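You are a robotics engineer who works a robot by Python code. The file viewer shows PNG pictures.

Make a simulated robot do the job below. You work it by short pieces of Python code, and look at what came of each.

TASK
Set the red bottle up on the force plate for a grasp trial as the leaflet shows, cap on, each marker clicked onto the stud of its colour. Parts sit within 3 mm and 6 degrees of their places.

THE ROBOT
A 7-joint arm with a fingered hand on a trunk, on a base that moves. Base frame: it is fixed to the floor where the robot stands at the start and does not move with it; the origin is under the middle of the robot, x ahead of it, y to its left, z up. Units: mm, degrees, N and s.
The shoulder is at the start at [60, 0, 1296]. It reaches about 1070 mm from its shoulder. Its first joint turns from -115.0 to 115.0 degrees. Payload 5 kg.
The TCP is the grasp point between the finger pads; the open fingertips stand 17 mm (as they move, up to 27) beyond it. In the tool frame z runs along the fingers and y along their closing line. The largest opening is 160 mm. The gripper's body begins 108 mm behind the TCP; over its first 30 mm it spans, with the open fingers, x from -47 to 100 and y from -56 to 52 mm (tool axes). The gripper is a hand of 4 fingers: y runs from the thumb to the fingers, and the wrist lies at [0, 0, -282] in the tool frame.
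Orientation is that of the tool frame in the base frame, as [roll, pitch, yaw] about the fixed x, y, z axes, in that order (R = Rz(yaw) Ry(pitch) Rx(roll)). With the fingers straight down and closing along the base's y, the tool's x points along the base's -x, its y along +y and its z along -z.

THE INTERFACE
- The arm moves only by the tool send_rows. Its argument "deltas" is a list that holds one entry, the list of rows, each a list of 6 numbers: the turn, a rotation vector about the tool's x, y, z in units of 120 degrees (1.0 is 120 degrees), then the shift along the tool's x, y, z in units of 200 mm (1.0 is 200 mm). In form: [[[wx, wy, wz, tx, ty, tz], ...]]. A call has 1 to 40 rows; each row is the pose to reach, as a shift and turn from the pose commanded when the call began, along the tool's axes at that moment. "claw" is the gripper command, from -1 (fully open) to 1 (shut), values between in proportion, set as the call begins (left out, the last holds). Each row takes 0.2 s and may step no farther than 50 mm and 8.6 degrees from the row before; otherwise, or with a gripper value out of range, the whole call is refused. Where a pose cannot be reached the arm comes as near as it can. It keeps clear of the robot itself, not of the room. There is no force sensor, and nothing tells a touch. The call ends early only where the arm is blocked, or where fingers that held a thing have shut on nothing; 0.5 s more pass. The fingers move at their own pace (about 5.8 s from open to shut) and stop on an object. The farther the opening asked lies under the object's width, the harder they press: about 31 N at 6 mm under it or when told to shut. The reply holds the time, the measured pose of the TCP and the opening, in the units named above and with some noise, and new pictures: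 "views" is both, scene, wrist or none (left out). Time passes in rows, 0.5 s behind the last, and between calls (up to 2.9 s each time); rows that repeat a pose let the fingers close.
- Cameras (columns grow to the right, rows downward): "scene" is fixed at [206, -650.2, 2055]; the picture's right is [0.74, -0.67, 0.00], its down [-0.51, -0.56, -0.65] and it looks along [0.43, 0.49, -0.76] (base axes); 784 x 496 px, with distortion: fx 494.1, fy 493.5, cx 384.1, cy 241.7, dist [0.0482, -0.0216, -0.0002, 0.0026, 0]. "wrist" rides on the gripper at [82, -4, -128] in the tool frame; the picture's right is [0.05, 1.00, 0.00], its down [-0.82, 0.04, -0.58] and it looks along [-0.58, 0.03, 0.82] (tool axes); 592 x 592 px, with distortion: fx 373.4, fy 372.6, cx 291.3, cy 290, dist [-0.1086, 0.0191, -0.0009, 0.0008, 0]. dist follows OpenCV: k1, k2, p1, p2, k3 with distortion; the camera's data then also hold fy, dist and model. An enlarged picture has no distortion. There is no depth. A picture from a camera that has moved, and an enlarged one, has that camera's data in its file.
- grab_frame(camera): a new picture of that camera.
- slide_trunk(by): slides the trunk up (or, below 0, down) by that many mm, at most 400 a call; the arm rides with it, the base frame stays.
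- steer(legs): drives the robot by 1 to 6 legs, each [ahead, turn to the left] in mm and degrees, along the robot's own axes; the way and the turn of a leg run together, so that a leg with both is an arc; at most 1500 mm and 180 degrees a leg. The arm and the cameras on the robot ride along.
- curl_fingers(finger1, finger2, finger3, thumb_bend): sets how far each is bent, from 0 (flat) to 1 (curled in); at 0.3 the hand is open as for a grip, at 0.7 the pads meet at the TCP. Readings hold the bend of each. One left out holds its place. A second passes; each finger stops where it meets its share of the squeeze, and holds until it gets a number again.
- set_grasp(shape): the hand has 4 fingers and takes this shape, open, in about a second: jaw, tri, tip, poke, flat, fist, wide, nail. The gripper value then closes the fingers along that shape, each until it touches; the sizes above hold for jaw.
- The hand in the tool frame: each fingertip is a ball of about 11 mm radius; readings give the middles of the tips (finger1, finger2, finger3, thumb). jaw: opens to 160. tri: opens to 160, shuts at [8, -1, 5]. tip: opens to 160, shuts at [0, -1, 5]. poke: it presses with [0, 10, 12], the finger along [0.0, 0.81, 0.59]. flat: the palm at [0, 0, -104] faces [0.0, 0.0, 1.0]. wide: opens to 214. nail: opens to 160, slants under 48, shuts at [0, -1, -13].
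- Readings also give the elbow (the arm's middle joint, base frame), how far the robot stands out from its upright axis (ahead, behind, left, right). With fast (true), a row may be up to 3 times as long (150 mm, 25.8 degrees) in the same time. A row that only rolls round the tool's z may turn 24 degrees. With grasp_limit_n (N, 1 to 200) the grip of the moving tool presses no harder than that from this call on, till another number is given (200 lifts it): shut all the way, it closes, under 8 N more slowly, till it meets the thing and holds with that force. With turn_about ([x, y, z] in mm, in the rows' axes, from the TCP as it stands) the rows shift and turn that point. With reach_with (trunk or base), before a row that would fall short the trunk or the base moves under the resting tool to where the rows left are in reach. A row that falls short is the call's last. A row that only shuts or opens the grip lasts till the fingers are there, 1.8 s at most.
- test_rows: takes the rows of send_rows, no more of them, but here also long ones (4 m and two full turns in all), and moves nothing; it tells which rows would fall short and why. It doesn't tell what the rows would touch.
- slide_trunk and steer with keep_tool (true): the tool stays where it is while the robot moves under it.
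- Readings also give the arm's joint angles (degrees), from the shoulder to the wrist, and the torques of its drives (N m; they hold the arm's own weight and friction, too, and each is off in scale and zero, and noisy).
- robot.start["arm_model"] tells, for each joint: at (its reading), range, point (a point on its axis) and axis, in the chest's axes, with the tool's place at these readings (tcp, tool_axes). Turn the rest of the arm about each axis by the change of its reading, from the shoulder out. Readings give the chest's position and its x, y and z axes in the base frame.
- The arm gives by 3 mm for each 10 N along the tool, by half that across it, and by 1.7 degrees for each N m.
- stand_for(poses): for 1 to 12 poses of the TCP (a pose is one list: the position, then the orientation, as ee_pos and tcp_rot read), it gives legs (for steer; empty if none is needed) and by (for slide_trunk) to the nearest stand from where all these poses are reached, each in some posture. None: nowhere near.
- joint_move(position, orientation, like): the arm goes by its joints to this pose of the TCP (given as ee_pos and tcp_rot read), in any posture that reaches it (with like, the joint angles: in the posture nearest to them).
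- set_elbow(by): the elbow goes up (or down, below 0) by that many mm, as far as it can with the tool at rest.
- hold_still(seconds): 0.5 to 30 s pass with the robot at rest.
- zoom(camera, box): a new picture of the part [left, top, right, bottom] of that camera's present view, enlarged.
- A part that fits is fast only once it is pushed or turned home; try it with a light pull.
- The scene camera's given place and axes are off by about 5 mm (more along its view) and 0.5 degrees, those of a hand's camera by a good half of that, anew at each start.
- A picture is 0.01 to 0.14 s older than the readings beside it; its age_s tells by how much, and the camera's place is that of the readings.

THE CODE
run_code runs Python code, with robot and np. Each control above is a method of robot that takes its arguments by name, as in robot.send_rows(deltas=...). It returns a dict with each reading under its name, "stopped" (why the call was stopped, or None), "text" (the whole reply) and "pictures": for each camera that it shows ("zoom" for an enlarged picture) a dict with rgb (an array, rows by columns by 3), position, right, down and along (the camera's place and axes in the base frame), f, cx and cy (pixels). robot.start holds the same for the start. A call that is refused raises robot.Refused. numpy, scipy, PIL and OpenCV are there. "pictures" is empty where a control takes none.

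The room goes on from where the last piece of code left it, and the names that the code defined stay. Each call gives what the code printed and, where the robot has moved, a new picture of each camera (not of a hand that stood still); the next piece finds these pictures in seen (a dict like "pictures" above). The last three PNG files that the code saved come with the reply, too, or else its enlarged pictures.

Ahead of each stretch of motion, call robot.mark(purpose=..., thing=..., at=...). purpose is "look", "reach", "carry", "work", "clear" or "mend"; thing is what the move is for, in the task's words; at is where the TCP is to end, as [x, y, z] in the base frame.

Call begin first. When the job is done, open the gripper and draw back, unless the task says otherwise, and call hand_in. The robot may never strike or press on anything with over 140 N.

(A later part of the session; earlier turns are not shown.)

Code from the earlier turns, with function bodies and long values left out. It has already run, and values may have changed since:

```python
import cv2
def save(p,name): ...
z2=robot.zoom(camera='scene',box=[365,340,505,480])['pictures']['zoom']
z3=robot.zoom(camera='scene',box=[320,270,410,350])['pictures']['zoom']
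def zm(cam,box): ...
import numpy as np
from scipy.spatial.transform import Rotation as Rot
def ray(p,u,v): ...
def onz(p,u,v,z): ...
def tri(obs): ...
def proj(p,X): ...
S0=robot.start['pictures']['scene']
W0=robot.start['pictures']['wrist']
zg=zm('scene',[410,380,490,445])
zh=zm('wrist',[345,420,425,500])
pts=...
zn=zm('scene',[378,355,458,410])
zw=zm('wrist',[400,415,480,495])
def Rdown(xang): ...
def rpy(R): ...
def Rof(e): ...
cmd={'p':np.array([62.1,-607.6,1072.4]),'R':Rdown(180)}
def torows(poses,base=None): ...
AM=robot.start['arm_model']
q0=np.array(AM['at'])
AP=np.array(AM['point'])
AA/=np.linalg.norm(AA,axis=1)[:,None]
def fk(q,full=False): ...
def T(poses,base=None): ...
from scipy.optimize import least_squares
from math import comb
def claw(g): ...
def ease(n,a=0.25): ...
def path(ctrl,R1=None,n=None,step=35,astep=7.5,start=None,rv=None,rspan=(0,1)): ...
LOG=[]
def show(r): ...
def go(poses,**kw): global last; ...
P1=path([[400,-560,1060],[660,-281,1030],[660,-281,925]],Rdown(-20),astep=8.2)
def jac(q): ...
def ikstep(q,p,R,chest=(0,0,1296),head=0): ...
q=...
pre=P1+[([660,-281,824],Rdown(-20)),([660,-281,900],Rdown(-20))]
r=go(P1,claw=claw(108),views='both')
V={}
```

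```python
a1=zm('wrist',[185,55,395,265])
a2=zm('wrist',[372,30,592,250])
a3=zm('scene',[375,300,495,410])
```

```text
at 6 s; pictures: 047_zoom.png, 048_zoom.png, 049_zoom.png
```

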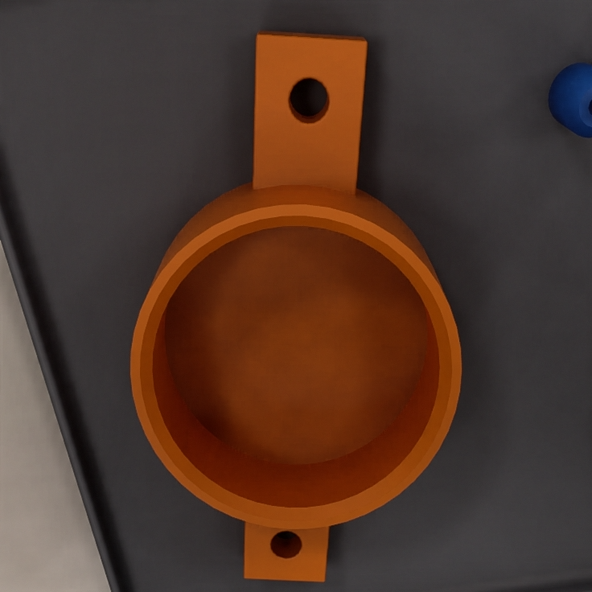

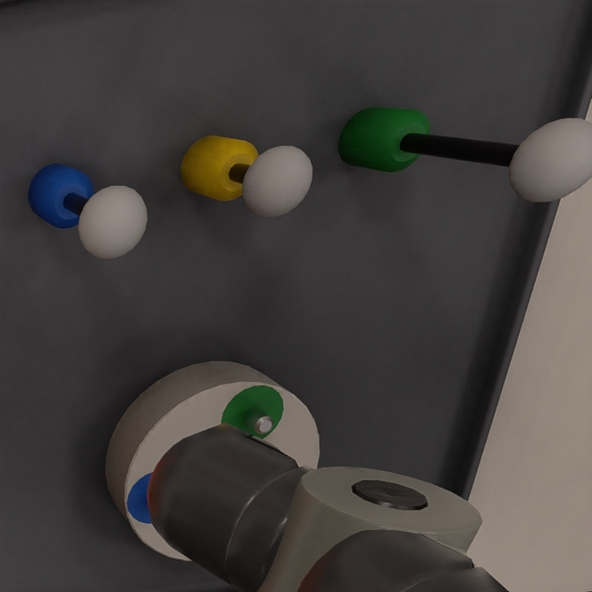

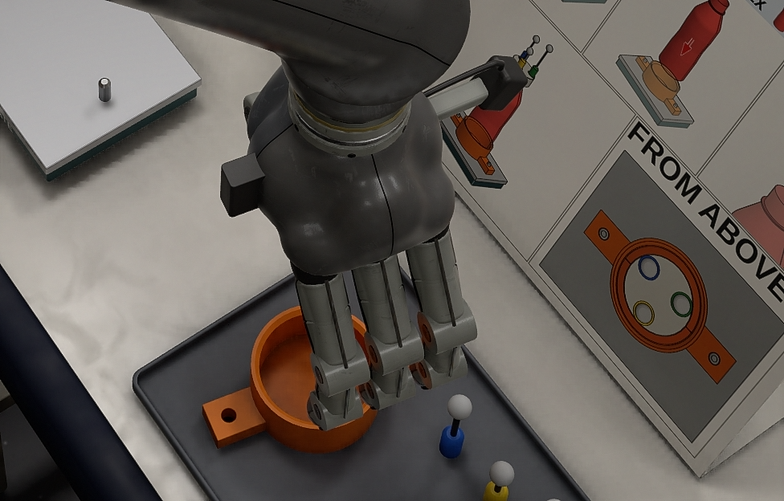

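```python
def nrm(p,u,v):
    fy=p.get('fy',p['f'])
    if p.get('dist') is not None:
        K=np.array([[p['f'],0,p['cx']],[0,fy,p['cy']],[0,0,1]])
        return cv2.undistortPointsIter(np.array([[[u,v]]],float),K,np.array(p['dist'],float),None,None,(3,50,1e-9))[0,0]
    return np.array([(u-p['cx'])/p['f'],(v-p['cy'])/fy])
def camR(p): return Rot.from_matrix(np.stack([p['right'],p['down'],p['along']],1)).as_matrix()
W1=V['h1']['pictures']['wrist']
for W,rr in ((W0,robot.start),(W1,V['h1']),(a1,V['h1'])):
    Rt=Rof(rr['tcp_rot']); print(Rt.T@(W['position']-rr['ee_pos']), Rot.from_matrix(Rt.T@camR(W)).as_rotvec(degrees=True))
MR0=Rot.from_matrix([Rof(robot.start['tcp_rot']).T@camR(W0),Rof(V['h1']['tcp_rot']).T@camR(W1)]).mean().as_matrix(); MP0=np.array([82.,-4,-128])
SR0=camR(S0);SP0=np.array(S0['position'],float)
VIEW={'w0':(np.array([62.5,-608,1072.]),Rdown(180),0.5,0.05),'h1':(np.array([660,-281.5,924.8]),Rdown(-20),0.4,0.05)}
OBS=[]
def ob(view,p,name,u,v,s=1.0): OBS.append((view,name,nrm(p,u,v),np.hypot(s/p['f'],0.0004 if view!='S' else 0.0001)))
for k,(a,b) in pts.items(): ob('S',zg,k,*a); ob('w0',zh,k,*b)
for k,a,b,c in [('nh1',(220.5,329.5),(382,180.5),(286,544.5)),('nh2',(564.5,197.5),None,(309,100.5)),('nc1',(198,381),(373,149),(325,582)),('nc2',(616.5,217),(102,381),(367,41)),('nc3',(167.5,309),None,(244.5,578)),('nc4',(583.5,150.5),None,(257,35))]:
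    ob('S',zn,k,*a)
    if b: ob('w0',zw,k,*b)
    ob('h1',a1,k,*c)
for k,c in {'ballB':(113,222),'ballY':(277.5,181.5),'studG':(264,424.5),'discG':(253,411)}.items(): ob('h1',a2,k,*c)
CAL={};PT={};EXTRA=[];TOOLPT=set()
def campose(view,cal=None):
    c=CAL if cal is None else cal
    if view=='S': return c['sp'],c['sR']
    p,R=c['views'][view]; return p+R@c['mp'],R@c['mR']
def bundle(verbose=True):
    names=sorted({o[1] for o in OBS}); views=list(VIEW)
    def unpack(x):
        c={'sp':SP0+SR0@x[0:3],'sR':SR0@Rot.from_rotvec(x[3:6],degrees=True).as_matrix(),'mp':MP0+MR0@x[6:9],'mR':MR0@Rot.from_rotvec(x[9:12],degrees=True).as_matrix(),'views':{}}
        for i,v in enumerate(views):
            d=x[12+6*i:18+6*i]; c['views'][v]=(VIEW[v][0]+d[:3],Rot.from_rotvec(d[3:],degrees=True).as_matrix()@VIEW[v][1])
        o=12+6*len(views); return c,{n:x[o+3*i:o+3*i+3] for i,n in enumerate(names)}
    x0=np.zeros(12+6*len(views)+3*len(names)); c0,_=unpack(x0)
    def cp(view,c,name):
        # names that begin with '@' are fixed in the tool frame; view 'S:xx' is the scene camera with the tool at xx
        o,R=campose(view.split(':')[0],c)
        if name[0]=='@':
            p,Rt=c['views'][view.split(':')[-1]]; return Rt.T@(o-p),Rt.T@R
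        return o,R
    for i,n in enumerate(names):
        A=np.eye(3)*1e-9;b=np.zeros(3)
        for v,nn,xy,s in OBS:
            if nn==n:
                o,R=cp(v,c0,n);d=R@np.r_[xy,1];d/=np.linalg.norm(d);M=np.eye(3)-np.outer(d,d);A+=M;b+=M@o
        x0[12+6*len(views)+3*i:][:3]=PT[n] if n in PT else np.linalg.solve(A,b)
    sig=np.r_[4,4,7,.4,.4,.4,2,2,3.5,.25,.25,.25,np.concatenate([np.r_[np.ones(3)*VIEW[v][2],np.ones(3)*VIEW[v][3]] for v in views])]
    def res(x):
        c,P=unpack(x);r=[]
        for v,n,xy,s in OBS:
            o,R=cp(v,c,n);q=R.T@(P[n]-o);r+=list((q[:2]/q[2]-xy)/s)
        r+=list(x[:len(sig)]/sig)
        for f in EXTRA: r+=list(np.atleast_1d(f(P,c)))
        return np.array(r)
    s=least_squares(res,x0,loss='soft_l1',f_scale=2,x_scale='jac'); c,P=unpack(s.x); CAL.update(c);PT.update({k:v.copy() for k,v in P.items()})
    sd=np.sqrt(np.diag(np.linalg.pinv(s.jac.T@s.jac)))
    print('cost',round(s.cost,1),'scene',s.x[:6],'mount',s.x[6:12],'sd',sd[6:12],'mp',c['mp'])
    rr=s.fun[:2*len(OBS)].reshape(-1,2)
    for o,e in zip(OBS,rr):
        if np.abs(e).max()>2.5: print('  bad',o[0],o[1],e)
    if verbose:
        for i,v in enumerate(views):
            if verbose is True or v in verbose: print('  view',v,s.x[12+6*i:18+6*i])
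        for i,n in enumerate(names):
            if verbose is True or n in verbose: print('  ',n,P[n],sd[12+6*len(views)+3*i:][:3])
EXTRA.append(lambda P,c:[(P[k][2]-P['nh1'][2])/0.2 for k in ('nh2','nc1','nc2','nc3','nc4')])
EXTRA.append(lambda P,c:[(P[k+'B'][2]-P[k+j][2])/0.2 for k in ('stud','disc') for j in 'GY'])
bundle()
d=PT['nh2']-PT['nh1'];print((PT['nh1']+PT['nh2'])/2,np.linalg.norm(d),np.degrees(np.arctan2(d[1],d[0])))
def cal(p,view):
    o,R=campose(view) if isinstance(view,str) else (view[0]+view[1]@CAL['mp'],view[1]@CAL['mR'])
    q=dict(p);q.update(position=o,right=R[:,0],down=R[:,1],along=R[:,2]);return q
def fitcirc(P):
    P=np.array(P)[:,:2];A=np.c_[2*P,np.ones(len(P))];s=np.linalg.lstsq(A,(P**2).sum(1),rcond=None)[0];return s[:2],np.sqrt(s[2]+s[:2]@s[:2])
for z in (818,821,824): print(z,fitcirc([onz(cal(a1,'h1'),*q,z) for q in [(130.5,366),(462,366),(298,204),(296,528.5)]]))
```

```text
[  82.6   -4.5 -125.9] [-28.16 -26.78  84.06]
[  79.93   -3.77 -127.5 ] [-28.07 -26.78  84.03]
[  79.93   -3.77 -127.5 ] [-28.07 -26.78  84.03]
cost 6.7 scene [ 0.28 -0.39 -5.74  0.06 -0.04  0.02] mount [ 0.83  0.56  2.9  -0.2   0.18  0.09] sd [1.5  1.9  2.69 0.1  0.14 0.18] mp [  79.91   -3.06 -125.96]
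  view w0 [ 0.04  0.03  0.02  0.   -0.   -0.  ]
  view h1 [-0.02 -0.01 -0.03 -0.    0.    0.  ]
   ballB [ 691.67 -359.67  845.49] [1.54 1.2  2.92]
   ballG [ 680.97 -438.27  859.19] [1.52 1.23 3.  ]
   ballY [ 686.12 -399.03  831.69] [1.51 1.2  2.92]
   discB [ 606.59 -373.63  810.32] [1.27 0.98 2.92]
   discG [ 624.14 -401.66  810.34] [1.29 1.02 2.92]
   discY [ 591.33 -402.56  810.31] [1.22 0.95 2.92]
   nc1 [ 590.12 -269.59  801.46] [1.25 1.02 2.96]
   nc2 [ 716.89 -315.55  801.55] [1.65 1.29 2.97]
   nc3 [ 598.35 -247.5   801.48] [1.32 1.09 2.96]
   nc4 [ 724.82 -293.68  801.48] [1.7  1.33 2.97]
   nh1 [ 605.45 -262.39  801.49] [1.31 1.07 2.96]
   nh2 [ 709.83 -300.64  801.48] [1.64 1.28 2.97]
   studB [ 606.27 -374.03  819.19] [1.27 0.98 2.91]
   studG [ 623.61 -401.56  819.17] [1.28 1.02 2.91]
   studY [ 590.98 -402.66  819.19] [1.21 0.95 2.91]
[ 657.64 -281.52  801.49] 111.17002802118863 -20.125231696389832
818 (array([ 655.67, -281.  ]), np.float64(39.64798643028466))
821 (array([ 656.71, -281.32]), np.float64(39.13689872093055))
824 (array([ 657.74, -281.64]), np.float64(38.62581101159007))
at 6 s; pictures: none, as the robot has not moved
```

```python
f1=zm('wrist',[30,215,180,365])
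f2=zm('wrist',[370,175,580,385])
for t in V['h1']['fingertips']:
    X=cmd['p']+cmd['R']@t
    print(proj(cal(f1,(cmd['p'],cmd['R'])),X),proj(cal(f2,(cmd['p'],cmd['R'])),X))
```

```text
[[1600.88  -36.22]] [[231.64  86.52]]
[[1526.94  213.74]] [[178.85 264.98]]
[[1460.13  407.99]] [[131.15 403.67]]
[[390.78 176.03]] [[-632.34  238.06]]
at 6 s; pictures: 050_zoom.png, 051_zoom.png
```

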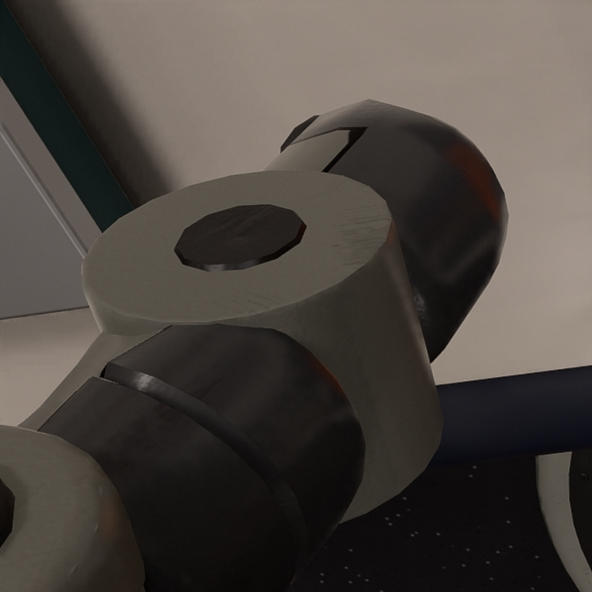

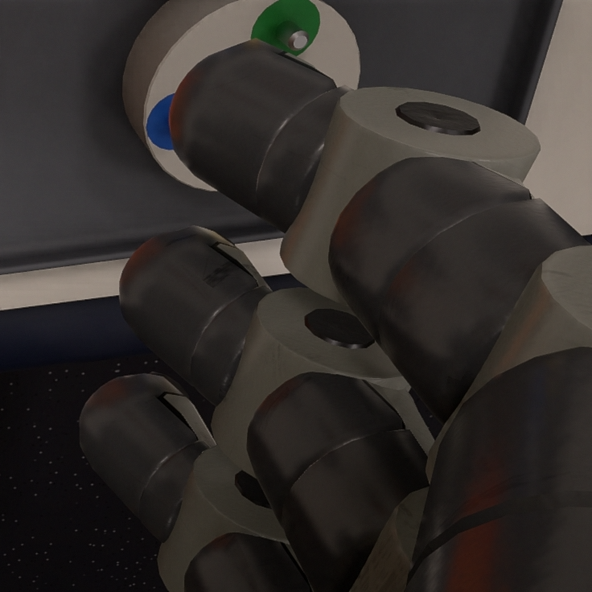

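```python
robot.mark(purpose='reach',thing='orange nest',at=[657.8,-281.7,815])
r=go(path([[657.8,-281.7,880],[657.8,-281.7,815]],Rdown(-20.1),step=22),claw=claw(92),views='both')
V['h2']=r;VIEW['h2']=(cmd['p']+[0,-.5,-.2],cmd['R'],0.4,0.05)
b1=zm('wrist',[130,80,460,410])
b2=zm('wrist',[400,20,592,212])
b3=zm('scene',[375,335,475,425])
```

```text
stopped None | t 7.9 pos [659.2, -282.1, 815.5] rot [178.9, 0.2, -20.1] gap 93.7
 cmd [ 657.8 -281.7  815. ] [180.    0.  -20.1] tips [[30.1, 58.5, 5.5], [0.8, 57.2, 6.5], [-29.7, 58.5, 5.6], [-0.1, -57.8, 4.0]] bend [0.46, 0.46, 0.46, 0.48]
 q [26.2, 72.4, 2.5, 68.3, -17.5, 45.9, 77.0] tau [-0.18, -30.47, 3.98, -8.22, 0.39, -0.09, 0.28] chest [1.3, -0.2, 1295.8] base [0.0, 1.2, -0.0]
 fk [ 658.14 -281.37  814.09] [178.85   0.18 -20.13]
at 9 s; pictures: scene, wrist, 053_zoom.png, 054_zoom.png, 055_zoom.png
```

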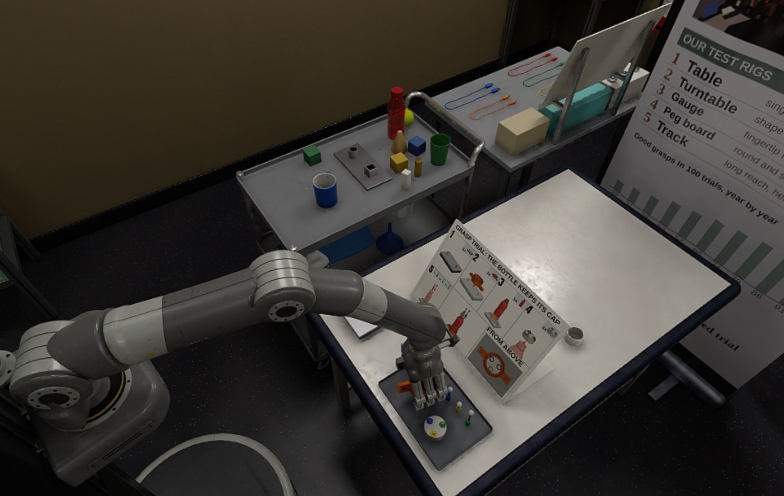

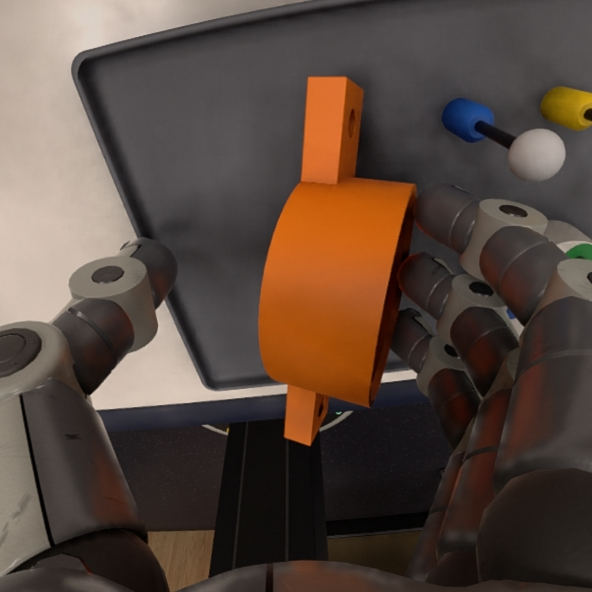

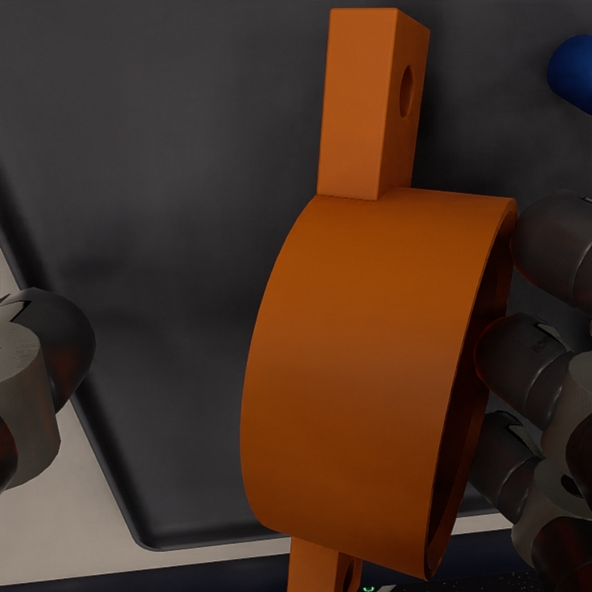

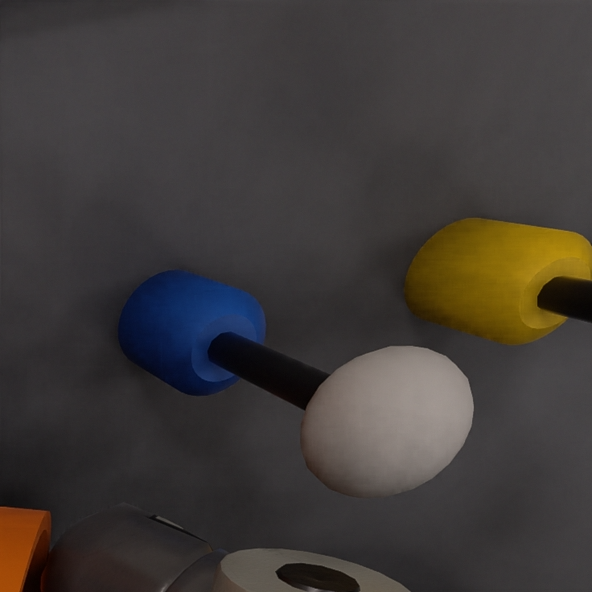

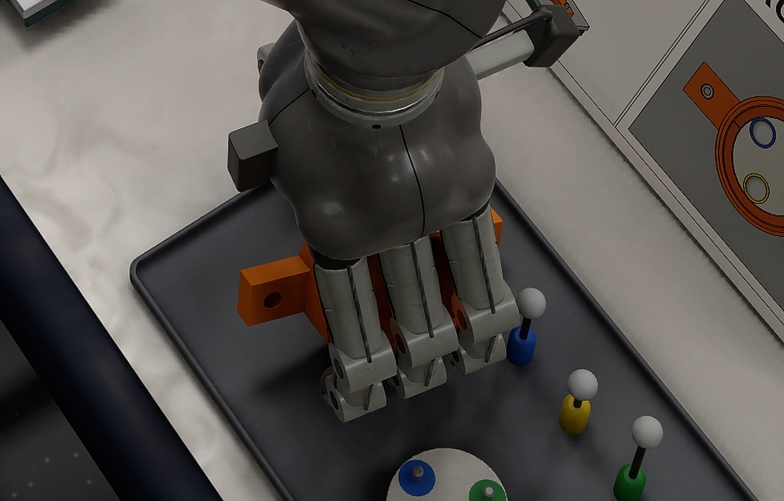

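```python
def toolfrom(W):
    R=camR(W)@MR0.T; return np.array(W['position'])-R@MP0,R
for W in (V['h2']['pictures']['wrist'],b1,b2,seen['wrist']):
    p,R=toolfrom(W);print(p,rpy(R),W['age_s'])
print(V['h2']['text'])
save(V['h2']['pictures']['wrist'],'w_h2.png')
c1=zm('wrist',[230,300,450,520])
c2=zm('scene',[375,350,465,420])
save(c1,'c1.png');save(c2,'c2.png')
```

```text
[ 659.43 -281.33  814.74] [178.84   0.1  -20.11] 0.036
[ 656.97 -281.63  815.01] [179.58  -0.08 -20.1 ] 0.025
[ 658.04 -280.57  814.79] [179.95  -0.08 -20.08] 0.025
[ 658.01 -280.62  814.77] [-179.97   -0.09  -20.07] 0.024
time_s: 7.9
ee_pos: [659.2, -282.1, 815.5]
tcp_rot: [178.9, 0.2, -20.1]
finger_gap: 93.7
shape: jaw
bend: [0.46, 0.46, 0.46, 0.48]
fingertips: [[30.1, 58.5, 5.5], [0.8, 57.2, 6.5], [-29.7, 58.5, 5.6], [-0.1, -57.8, 4.0]]
joint angles: [26.2, 72.4, 2.5, 68.3, -17.5, 45.9, 77.0]
joint torques: [-0.18, -30.47, 3.98, -8.22, 0.39, -0.09, 0.28]
elbow: [401.9, -168.8, 1375.0]
joints allow a turn about the tool's z of: [140.0, -270.0]
trunk travel left (down, up): [-905.0, 85.0]
robot x, y, heading: [0.0, 1.2, -0.0]
stands out: [765.0, 302.0, 345.0, 379.0]
chest position: [1.3, -0.2, 1295.8]
chest axes: [[1.0, -0.0002, -0.0009], [0.0002, 1.0, 0.0002], [0.0009, -0.0002, 1.0]]
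at 9 s; pictures: w_h2.png, c1.png, c2.png
```

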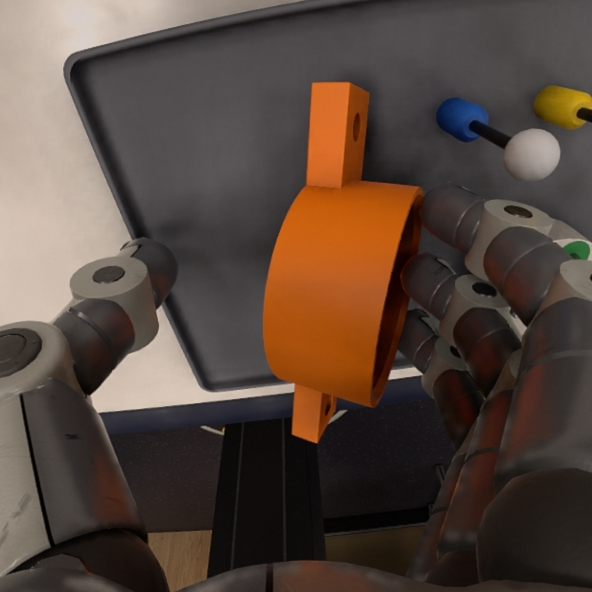

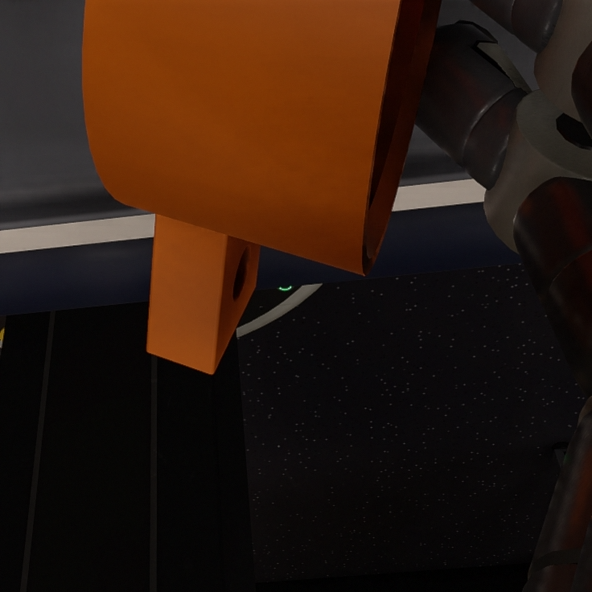

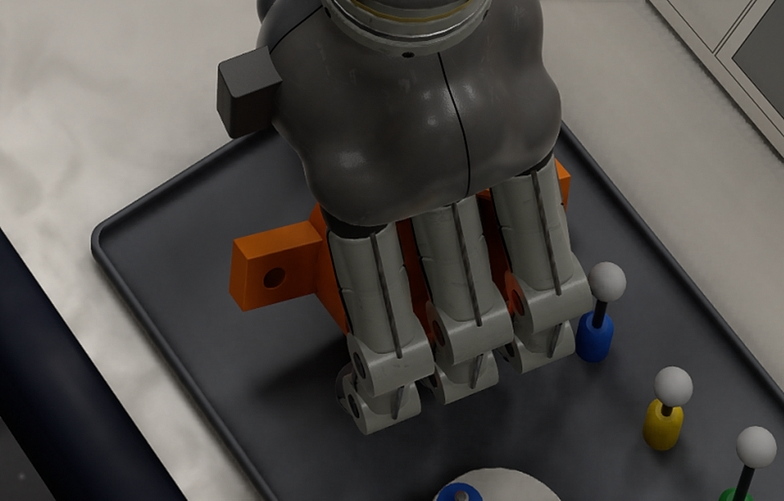

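```python
VIEW['h2']=(np.array([657.8,-281.4,814.8]),cmd['R'],0.4,0.06)
ob('h2',b2,'ballB',386.5,421.5)
bundle(['h2','ballB','nh1','nh2'])
d1=zm('wrist',[100,50,520,470])
d2=zm('wrist',[40,20,240,220])
d3=zm('scene',[375,350,465,420])
print(toolfrom(d1)[0],rpy(toolfrom(d1)[1]))
```

```text
cost 6.9 scene [ 0.32 -0.18 -4.7   0.05 -0.04  0.03] mount [ 0.88  0.82  3.17 -0.2   0.19  0.11] sd [1.49 1.9  2.67 0.1  0.14 0.18] mp [  79.54   -3.   -125.88]
  view h2 [ 0.01  0.14 -0.08  0.    0.    0.  ]
   ballB [ 691.32 -359.78  845.87] [1.44 1.19 2.86]
   nh1 [ 605.22 -262.6   801.88] [1.25 1.03 2.91]
   nh2 [ 709.46 -300.82  801.88] [1.53 1.26 2.92]
[ 658.01 -280.62  814.77] [-179.97   -0.09  -20.07]
at 9 s; pictures: 059_zoom.png, 060_zoom.png, 061_zoom.png
```

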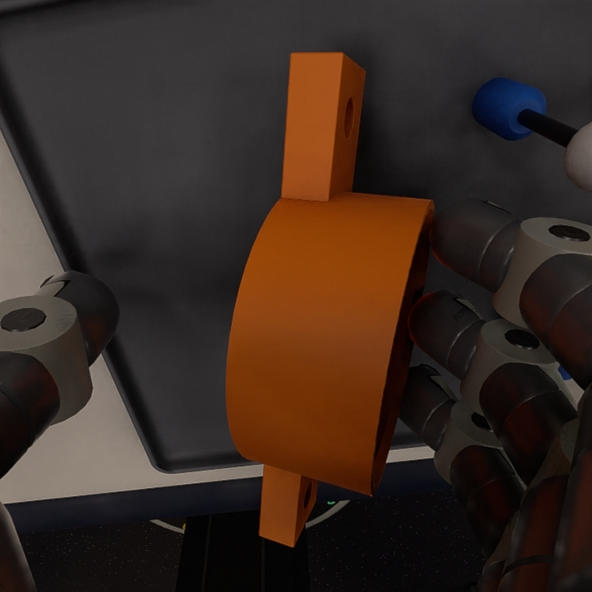

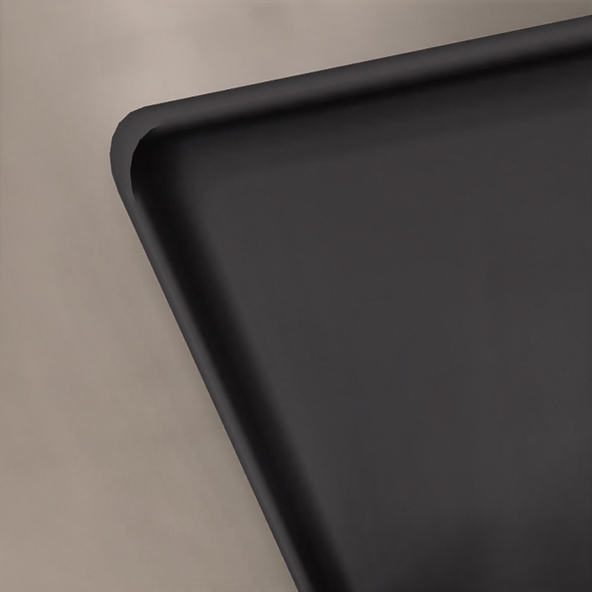

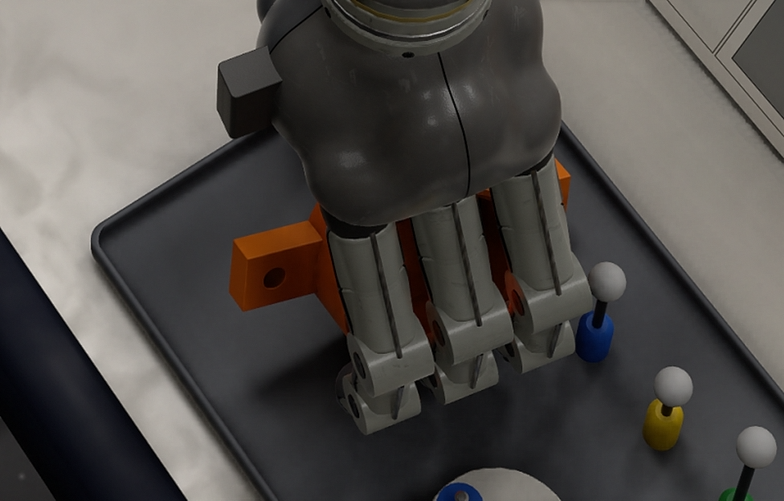

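```python
def fitpose(corr,p0,R0):
    def res(x):
        R=Rot.from_rotvec(x[3:]).as_matrix()@R0
        return np.concatenate([(proj(p,p0+x[:3]+R@np.array(X,float))[0]-uv) for p,X,uv in corr])
    s=least_squares(res,np.zeros(6),x_scale=[1,1,1,.01,.01,.01]);print('resid',s.fun)
    return p0+s.x[:3],Rot.from_rotvec(s.x[3:]).as_matrix()@R0
L_,W_,T_=67.3,11.7,11.3
dw=cal(d1,'h2');ds=cal(d3,'S')
corr=[(dw,(L_,W_,0),(291,53)),(dw,(L_,W_,T_),(343,52.5)),(dw,(L_,-W_,T_),(365.5,71)),(dw,(55.5,0,T_),(349,118)),(dw,(-L_,W_,0),(259.5,537)),(dw,(-L_,W_,T_),(294,547)),(dw,(-55.5,0,T_),(308,496)),
(ds,(-L_,W_,0),(234,239)),(ds,(-L_,W_,T_),(247,257)),(ds,(-L_,-W_,T_),(242,310)),(ds,(-L_,-W_,0),(229,290)),(ds,(-55.5,0,T_),(274.5,278))]
Rn0=cmd['R']@np.array([[1,0,0],[0,0,1],[0,-1,0.]])
pn,Rn=fitpose(corr,cmd['p']+[0,0,12],Rn0)
print('world',pn,'\n',Rn);print('tool',cmd['R'].T@(pn-cmd['p']),'\n',np.round(cmd['R'].T@Rn*100,1))
th=np.radians(np.arange(0,360,2))
for Z in (0,34):
    C=pn+(Rn@np.stack([38.6*np.cos(th),38.6*np.sin(th),Z+0*th])).T;print(Z,C[:,2].min(),C[:,2].max())
for t in last['fingertips']: print(Rn.T@(cmd['p']+cmd['R']@t-pn))
```

```text
resid [ 2.02 -1.79 -0.06 -1.82 -1.46  1.31 -0.74 -0.61 -2.74  1.55 -3.41  3.18 -2.43  0.38  0.91  1.04  2.06  2.62  0.02  2.52 -0.98  2.69  0.24  1.3 ]
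world [ 657.29 -288.04  823.92] 
 [[ 0.9   0.37 -0.24]
 [-0.35  0.27 -0.9 ]
 [-0.27  0.89  0.37]]
tool [ 1.7   6.13 -8.92] 
 [[ 96.3  25.7   8.7]
 [  1.9 -38.3  92.3]
 [ 27.1 -88.7 -37.4]]
0 788.1192603173811 859.7171482123179
34 800.8238632057012 872.4217511006381
[ 32.22 -25.57  45.45]
[  4.26 -33.48  41.32]
[-25.31 -41.02  40.2 ]
[  0.56  12.57 -64.02]
at 9 s; pictures: none, as the robot has not moved
```

```python
print(np.array(torows(path([[657.8,-281.7,880],[657.8,-281.7,815]],Rdown(-20.1),step=22,start=(np.array([660,-281,925.]),Rdown(-20))),(np.array([660,-281,925.]),Rdown(-20))))*[120,120,120,200,200,200])
robot.mark(purpose='mend',thing='orange nest',at=cmd['p'].tolist())
r=go([(cmd['p'],cmd['R'])],claw=claw(122),views='both')
```

```text
[[  0.     0.     0.01  -0.23   0.18   5.98]
 [  0.     0.     0.02  -0.79   0.61  23.56]
 [  0.     0.     0.04  -1.27   0.98  44.51]
 [  0.     0.     0.06  -1.59   1.22  65.46]
 [  0.     0.     0.08  -1.76   1.36  86.42]
 [  0.     0.     0.09  -1.82   1.41 104.01]
 [  0.     0.     0.1   -1.83   1.41 110.  ]]
stopped None | t 9.6 pos [658.1, -280.8, 815.1] rot [-179.9, 0.0, -20.1] gap 121.8
 cmd [ 657.8 -281.7  815. ] [180.    0.  -20.1] tips [[29.7, 72.4, 7.1], [0.2, 71.8, 5.8], [-30.0, 70.9, 7.0], [0.0, -74.6, 3.4]] bend [0.39, 0.39, 0.4, 0.4]
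 q [27.1, 72.5, 3.4, 68.2, -17.1, 45.9, 76.0] tau [1.59, -31.07, 2.44, -8.01, -0.11, -0.1, 0.27] chest [0.9, -0.6, 1295.8] base [0.0, 1.2, -0.0]
 fk [ 658.92 -280.71  814.22] [179.97   0.04 -20.06]
at 10 s; pictures: scene, wrist
```

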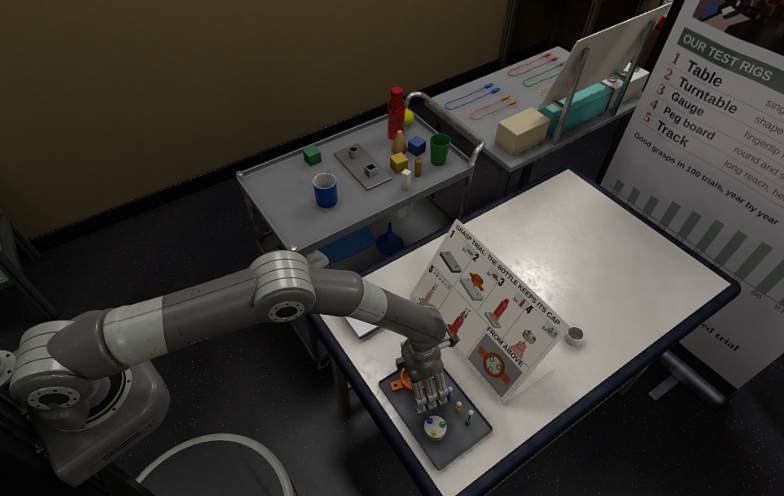

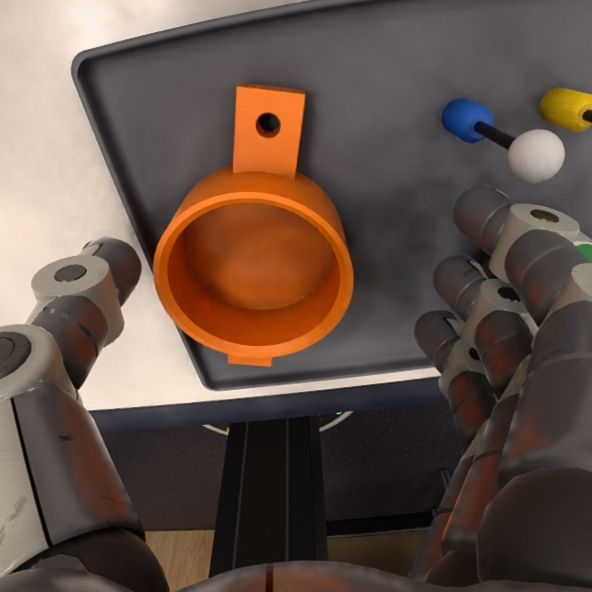

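```python
e1=zm('wrist',[100,70,410,380])
e2=zm('scene',[365,345,455,415])
```

```text
at 10 s; pictures: 064_zoom.png, 065_zoom.png
```

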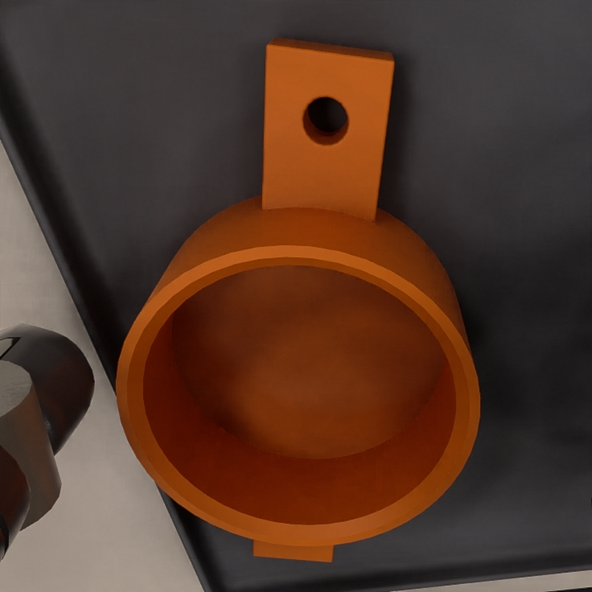

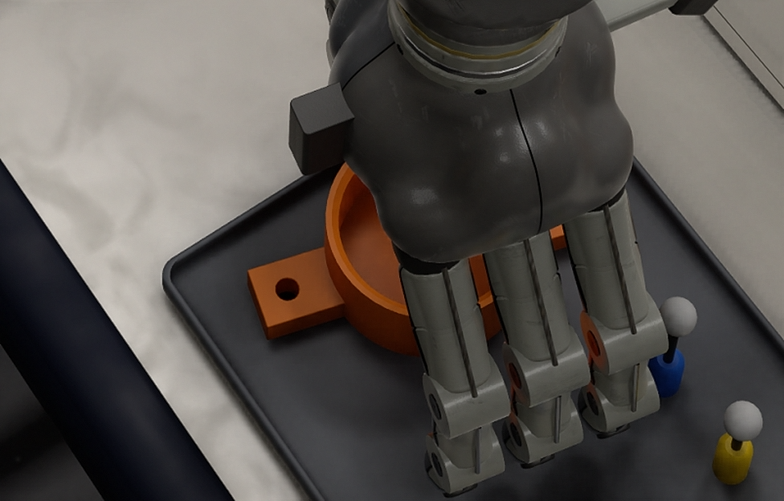

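```python
ew=cal(e1,'h2');es=cal(e2,'S')
corr=[(ew,(L_,W_,T_),(267,44.5)),(ew,(L_,-W_,T_),(394.5,61)),(ew,(55.5,0,T_),(326,121)),(ew,(-L_,W_,T_),(253,556)),(ew,(-L_,-W_,T_),(332,562)),
(es,(-L_,W_,T_),(247.5,271)),(es,(-L_,-W_,T_),(268.5,326)),(es,(-55.5,0,T_),(287.5,289.5))]
pn,Rn=fitpose(corr,np.array([660,-267,790.]),Rot.from_euler('z',-22,degrees=True).as_matrix())
print(pn,rpy(Rn),'tool',cmd['R'].T@(pn-cmd['p']))
for z in (822,824,826): print(z,fitcirc([onz(ew,*q,z) for q in [(116.5,392),(480,402),(300,245.5),(297,545.5)]]))
print('tray rim',[onz(cal(S0,'S'),*q,795) for q in [(379,382),(429,350),(494,429),(440,470)]])
print(tri([(cal(d2,'h2'),128,128),(cal(z2,'S'),372,42)]))
```

```text
resid [-1.12 -1.96  1.32 -0.19 -0.34  0.69 -2.19  0.85 -2.57  1.58  0.71  1.57 -0.67  3.39  0.56  1.97]
[ 659.35 -267.77  791.46] [ -0.16  -0.98 -24.21] tool [ -3.33 -13.61  23.54]
822 (array([ 658.19, -267.49]), np.float64(38.7464314716979))
824 (array([ 659.46, -268.13]), np.float64(38.09304567185739))
826 (array([ 660.73, -268.78]), np.float64(37.4396598720061))
tray rim [array([ 584.34, -205.49,  795.  ]), array([ 753.34, -228.1 ,  795.  ]), array([ 718.32, -492.01,  795.  ]), array([ 546.14, -468.93,  795.  ])]
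(array([ 752.57, -230.59,  790.02]), [0.4534570529344943, 0.45345705293440325])
at 10 s; pictures: none, as the robot has not moved
```

```python
robot.mark(purpose='reach',thing='orange nest',at=[659,-268,815])
P=path([[659,-268.2,815]],Rdown(-24.2),n=4)
r=go(P,claw=claw(96))
r=go([(cmd['p'],cmd['R'])],claw=1,grasp_limit_n=25,views='both')
```

```text
stopped None | t 10.8 pos [658.8, -267.8, 815.0] rot [180.0, 0.1, -24.0] gap 93.8
 cmd [ 659.  -268.2  815. ] [180.    0.  -24.2] tips [[30.3, 56.9, 6.5], [0.6, 56.4, 5.3], [-30.1, 56.2, 7.0], [0.6, -57.7, 5.1]] bend [0.47, 0.47, 0.47, 0.47]
 q [25.6, 71.9, 2.5, 69.6, -15.5, 44.9, 80.5] tau [1.79, -30.52, 2.41, -8.42, -0.15, -0.01, 0.26] chest [1.0, -0.7, 1295.8] base [0.0, 1.2, -0.0]
 fk [ 659.32 -268.23  814.  ] [179.99   0.05 -24.01]
stopped None | t 13.4 pos [658.9, -267.7, 814.8] rot [180.0, 0.1, -23.9] gap 63.6
 cmd [ 659.  -268.2  815. ] [180.    0.  -24.2] tips [[30.4, 34.4, 5.4], [-0.1, 43.8, 6.4], [-30.4, 30.7, 6.2], [0.2, -49.8, 4.6]] bend [0.58, 0.53, 0.6, 0.51]
 q [25.6, 71.9, 2.5, 69.6, -15.5, 44.9, 80.5] tau [1.48, -30.71, 2.08, -8.38, -0.07, -0.05, 0.22] chest [1.0, -0.6, 1295.7] base [0.0, 1.2, -0.0]
 fk [ 659.32 -268.18  813.93] [179.98   0.05 -24.01]
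at 13 s; pictures: scene, wrist
```

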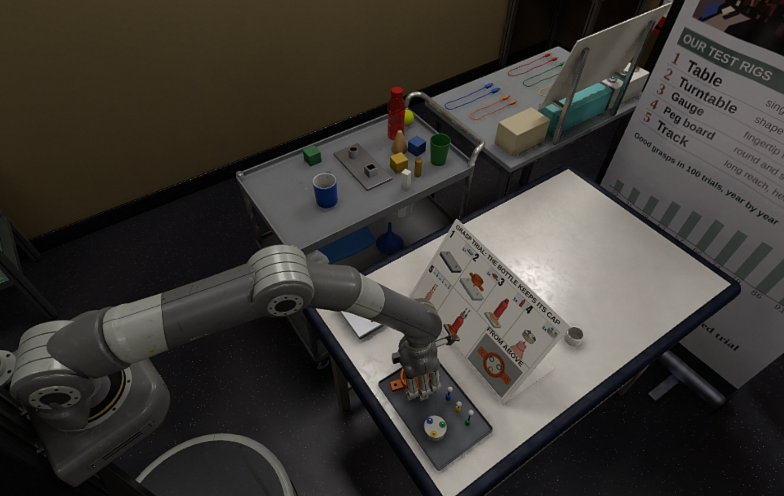

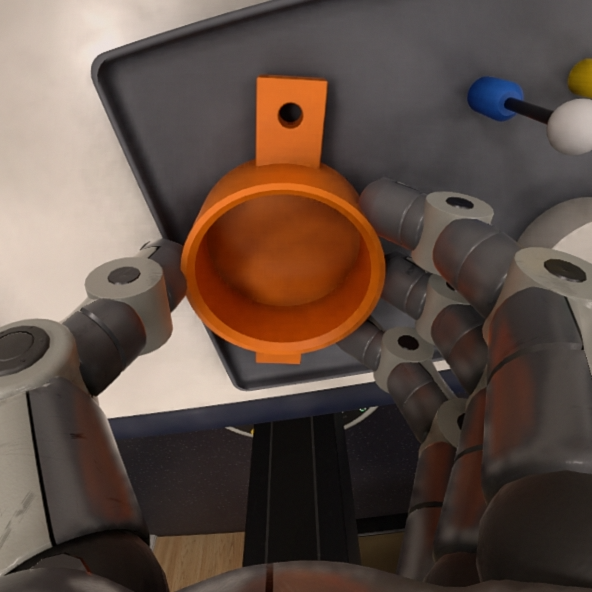

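```python
zs=cal(z3,'S')
for z in (800,805,810,815,820,825,830):
    A,B=onz(zs,310,133.5,z),onz(zs,435,298,z);d=A-B
    print(z,'tops',A,B,round(np.linalg.norm(d),2),round(np.degrees(np.arctan2(d[1],d[0])),2),(A+B)/2,'plate mid',np.mean([onz(zs,*q,z) for q in [(183,180),(388,70),(568,296),(356,418)]],0))
for z in (805,810): print([onz(zs,*q,z) for q in [(183,180),(388,70),(568,296),(356,418)]])
print([onz(zs,*q,787) for q in [(358,437),(562,318)]])
P2=path([[659,-268,915],[665,-150,915],[678,0,915],[678,0,885]],Rdown(82),astep=7.5)
print(len(P2),T(P2+[([697,0,830],Rdown(82))]));print(np.array([p for p,R in P2]))
```

```text
800 tops [716.92  70.69 800.  ] [700.88 -41.87 800.  ] 113.7 81.89 [708.9   14.41 800.  ] plate mid [701.04   3.99 800.  ]
805 tops [714.89  67.82 805.  ] [698.91 -44.3  805.  ] 113.25 81.89 [706.9   11.76 805.  ] plate mid [699.07   1.38 805.  ]
810 tops [712.85  64.95 810.  ] [696.94 -46.72 810.  ] 112.8 81.89 [704.89   9.11 810.  ] plate mid [697.1   -1.23 810.  ]
815 tops [710.81  62.07 815.  ] [694.97 -49.15 815.  ] 112.35 81.89 [702.89   6.46 815.  ] plate mid [695.12  -3.84 815.  ]
820 tops [708.78  59.2  820.  ] [692.99 -51.58 820.  ] 111.89 81.89 [700.89   3.81 820.  ] plate mid [693.15  -6.45 820.  ]
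825 tops [706.74  56.33 825.  ] [691.02 -54.   825.  ] 111.44 81.89 [698.88   1.16 825.  ] plate mid [691.18  -9.05 825.  ]
830 tops [704.7   53.45 830.  ] [689.05 -56.43 830.  ] 110.99 81.89 [696.88  -1.49 830.  ] plate mid [689.2  -11.66 830.  ]
[array([651.58,  87.78, 805.  ]), array([768.33,  71.59, 805.  ]), array([746.31, -85.33, 805.  ]), array([630.05, -68.53, 805.  ])]
[array([649.8 ,  84.83, 810.  ]), array([766.08,  68.7 , 810.  ]), array([744.15, -87.59, 810.  ]), array([628.35, -70.86, 810.  ])]
[array([630.46, -68.38, 787.  ]), array([743.72, -84.27, 787.  ])]
19 every row is in reach
[[ 659.   -268.17  817.39]
 [ 659.02 -267.75  824.55]
 [ 659.12 -265.82  836.35]
 [ 659.43 -260.13  852.05]
 [ 660.14 -247.7   869.32]
 [ 661.22 -229.76  883.12]
 [ 662.5  -209.26  892.77]
 [ 663.92 -187.58  899.38]
 [ 665.42 -165.35  903.81]
 [ 666.99 -142.86  906.62]
 [ 668.61 -120.25  908.14]
 [ 670.27  -97.59  908.54]
 [ 671.98  -74.95  907.88]
 [ 673.73  -52.37  906.02]
 [ 675.41  -31.32  902.76]
 [ 676.72  -15.22  898.39]
 [ 677.6    -4.66  892.96]
 [ 677.97   -0.36  887.35]
 [ 678.      0.    885.  ]]
at 13 s; pictures: scene, wrist
```

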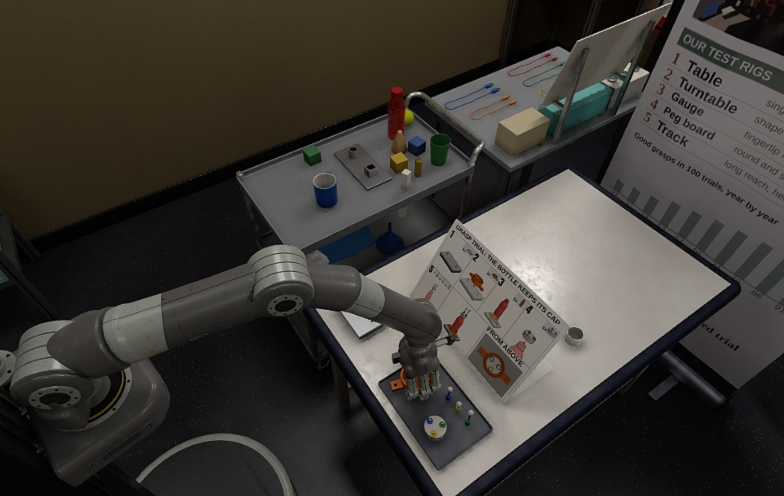

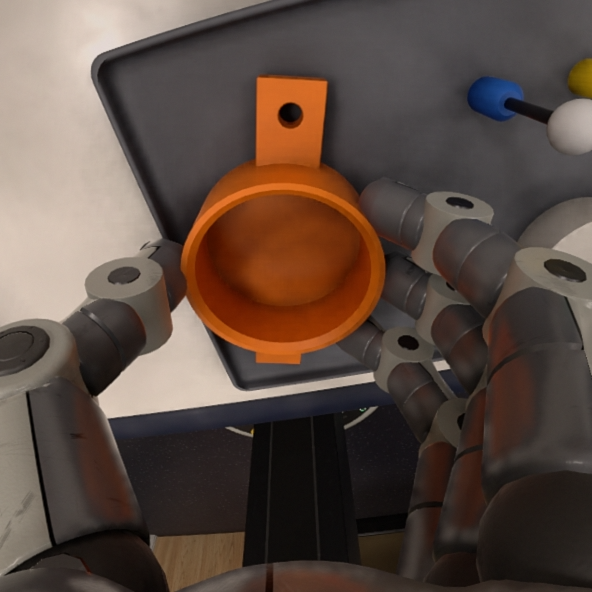

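```python
robot.mark(purpose='carry',thing='orange nest',at=[698,0,833])
P2=path([[659,-268,915],[665,-150,915],[676,0,915],[676,0,885]],Rdown(82),astep=7.5,rspan=(0.12,1),n=20)
r=go(P2,views='both');V['p1']=r
g1=zm('wrist',[190,20,420,250])
g2=zm('wrist',[170,160,410,400])
g3=zm('scene',[320,275,410,345])
print(toolfrom(g1)[0],rpy(toolfrom(g1)[1]),toolfrom(g2)[0],rpy(toolfrom(g2)[1]))
```

```text
stopped None | t 17.7 pos [676.6, 0.4, 884.9] rot [179.8, 0.0, 81.9] gap 63.6
 cmd [676.   0. 885.] [180.   0.  82.] tips [[30.4, 34.4, 5.4], [-0.1, 43.8, 6.4], [-30.4, 30.7, 6.2], [0.2, -49.8, 4.6]] bend [0.58, 0.53, 0.6, 0.51]
 q [15.3, 61.7, 22.2, 85.0, -43.6, 45.9, 17.2] tau [2.01, -29.32, 6.82, -7.16, 0.08, -0.14, 0.32] chest [1.1, -0.3, 1295.5] base [0.0, 1.2, -0.0]
 fk [676.48  -1.23 883.3 ] [179.88   0.06  81.89]
[675.63  -0.33 885.23] [179.83   0.01  81.86] [675.63  -0.33 885.23] [179.83   0.01  81.86]
at 18 s; pictures: scene, wrist, 072_zoom.png, 073_zoom.png, 074_zoom.png
```

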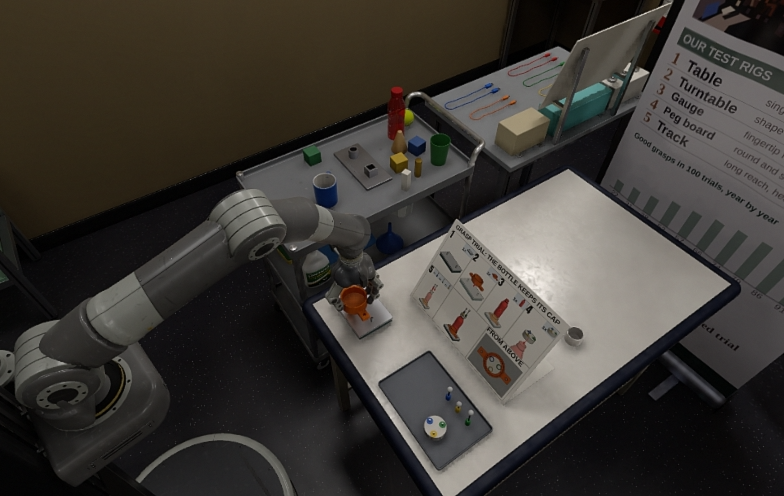

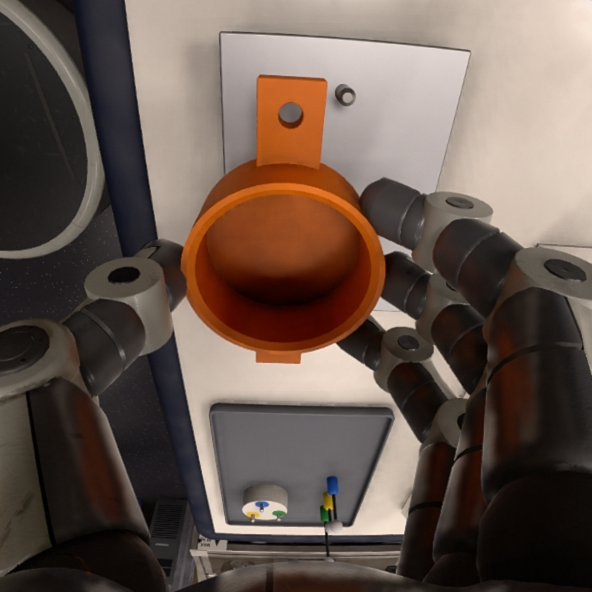

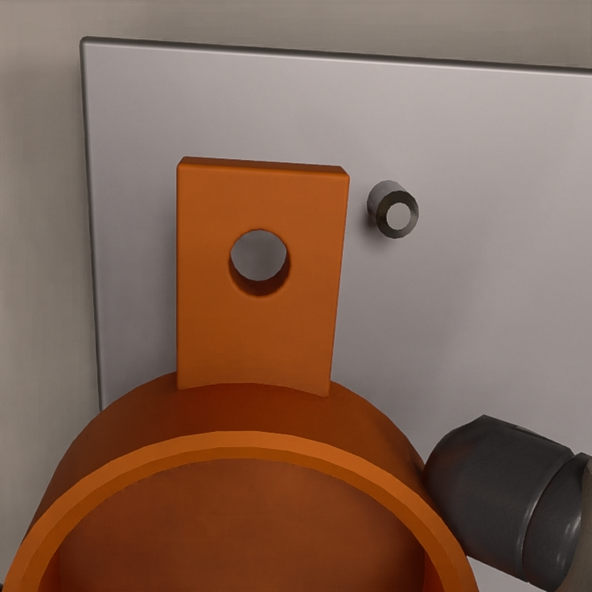

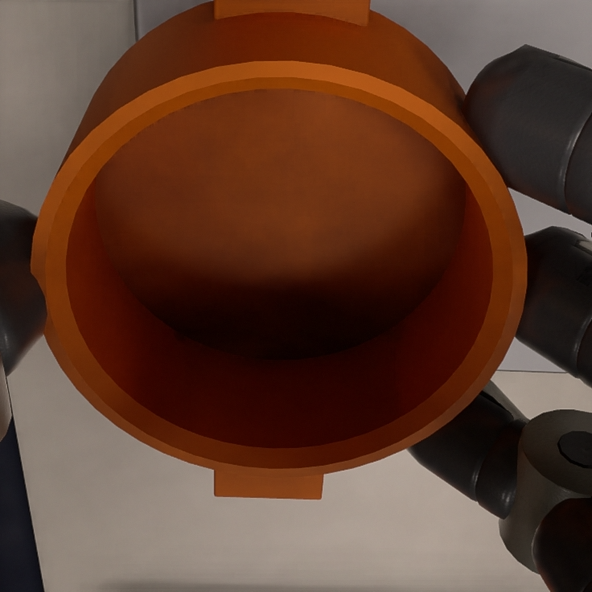

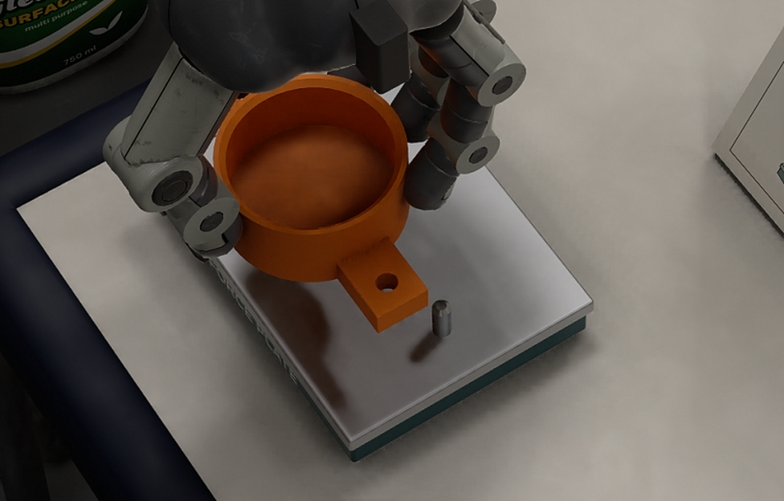

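```python
g4=zm('wrist',[230,450,350,570])
g5=zm('wrist',[320,10,490,180])
g6=zm('scene',[335,295,405,340])
print(toolfrom(g4)[0],rpy(toolfrom(g4)[1]))
```

```text
[675.63  -0.33 885.23] [179.83   0.01  81.86]
at 18 s; pictures: 076_zoom.png, 077_zoom.png, 078_zoom.png
```

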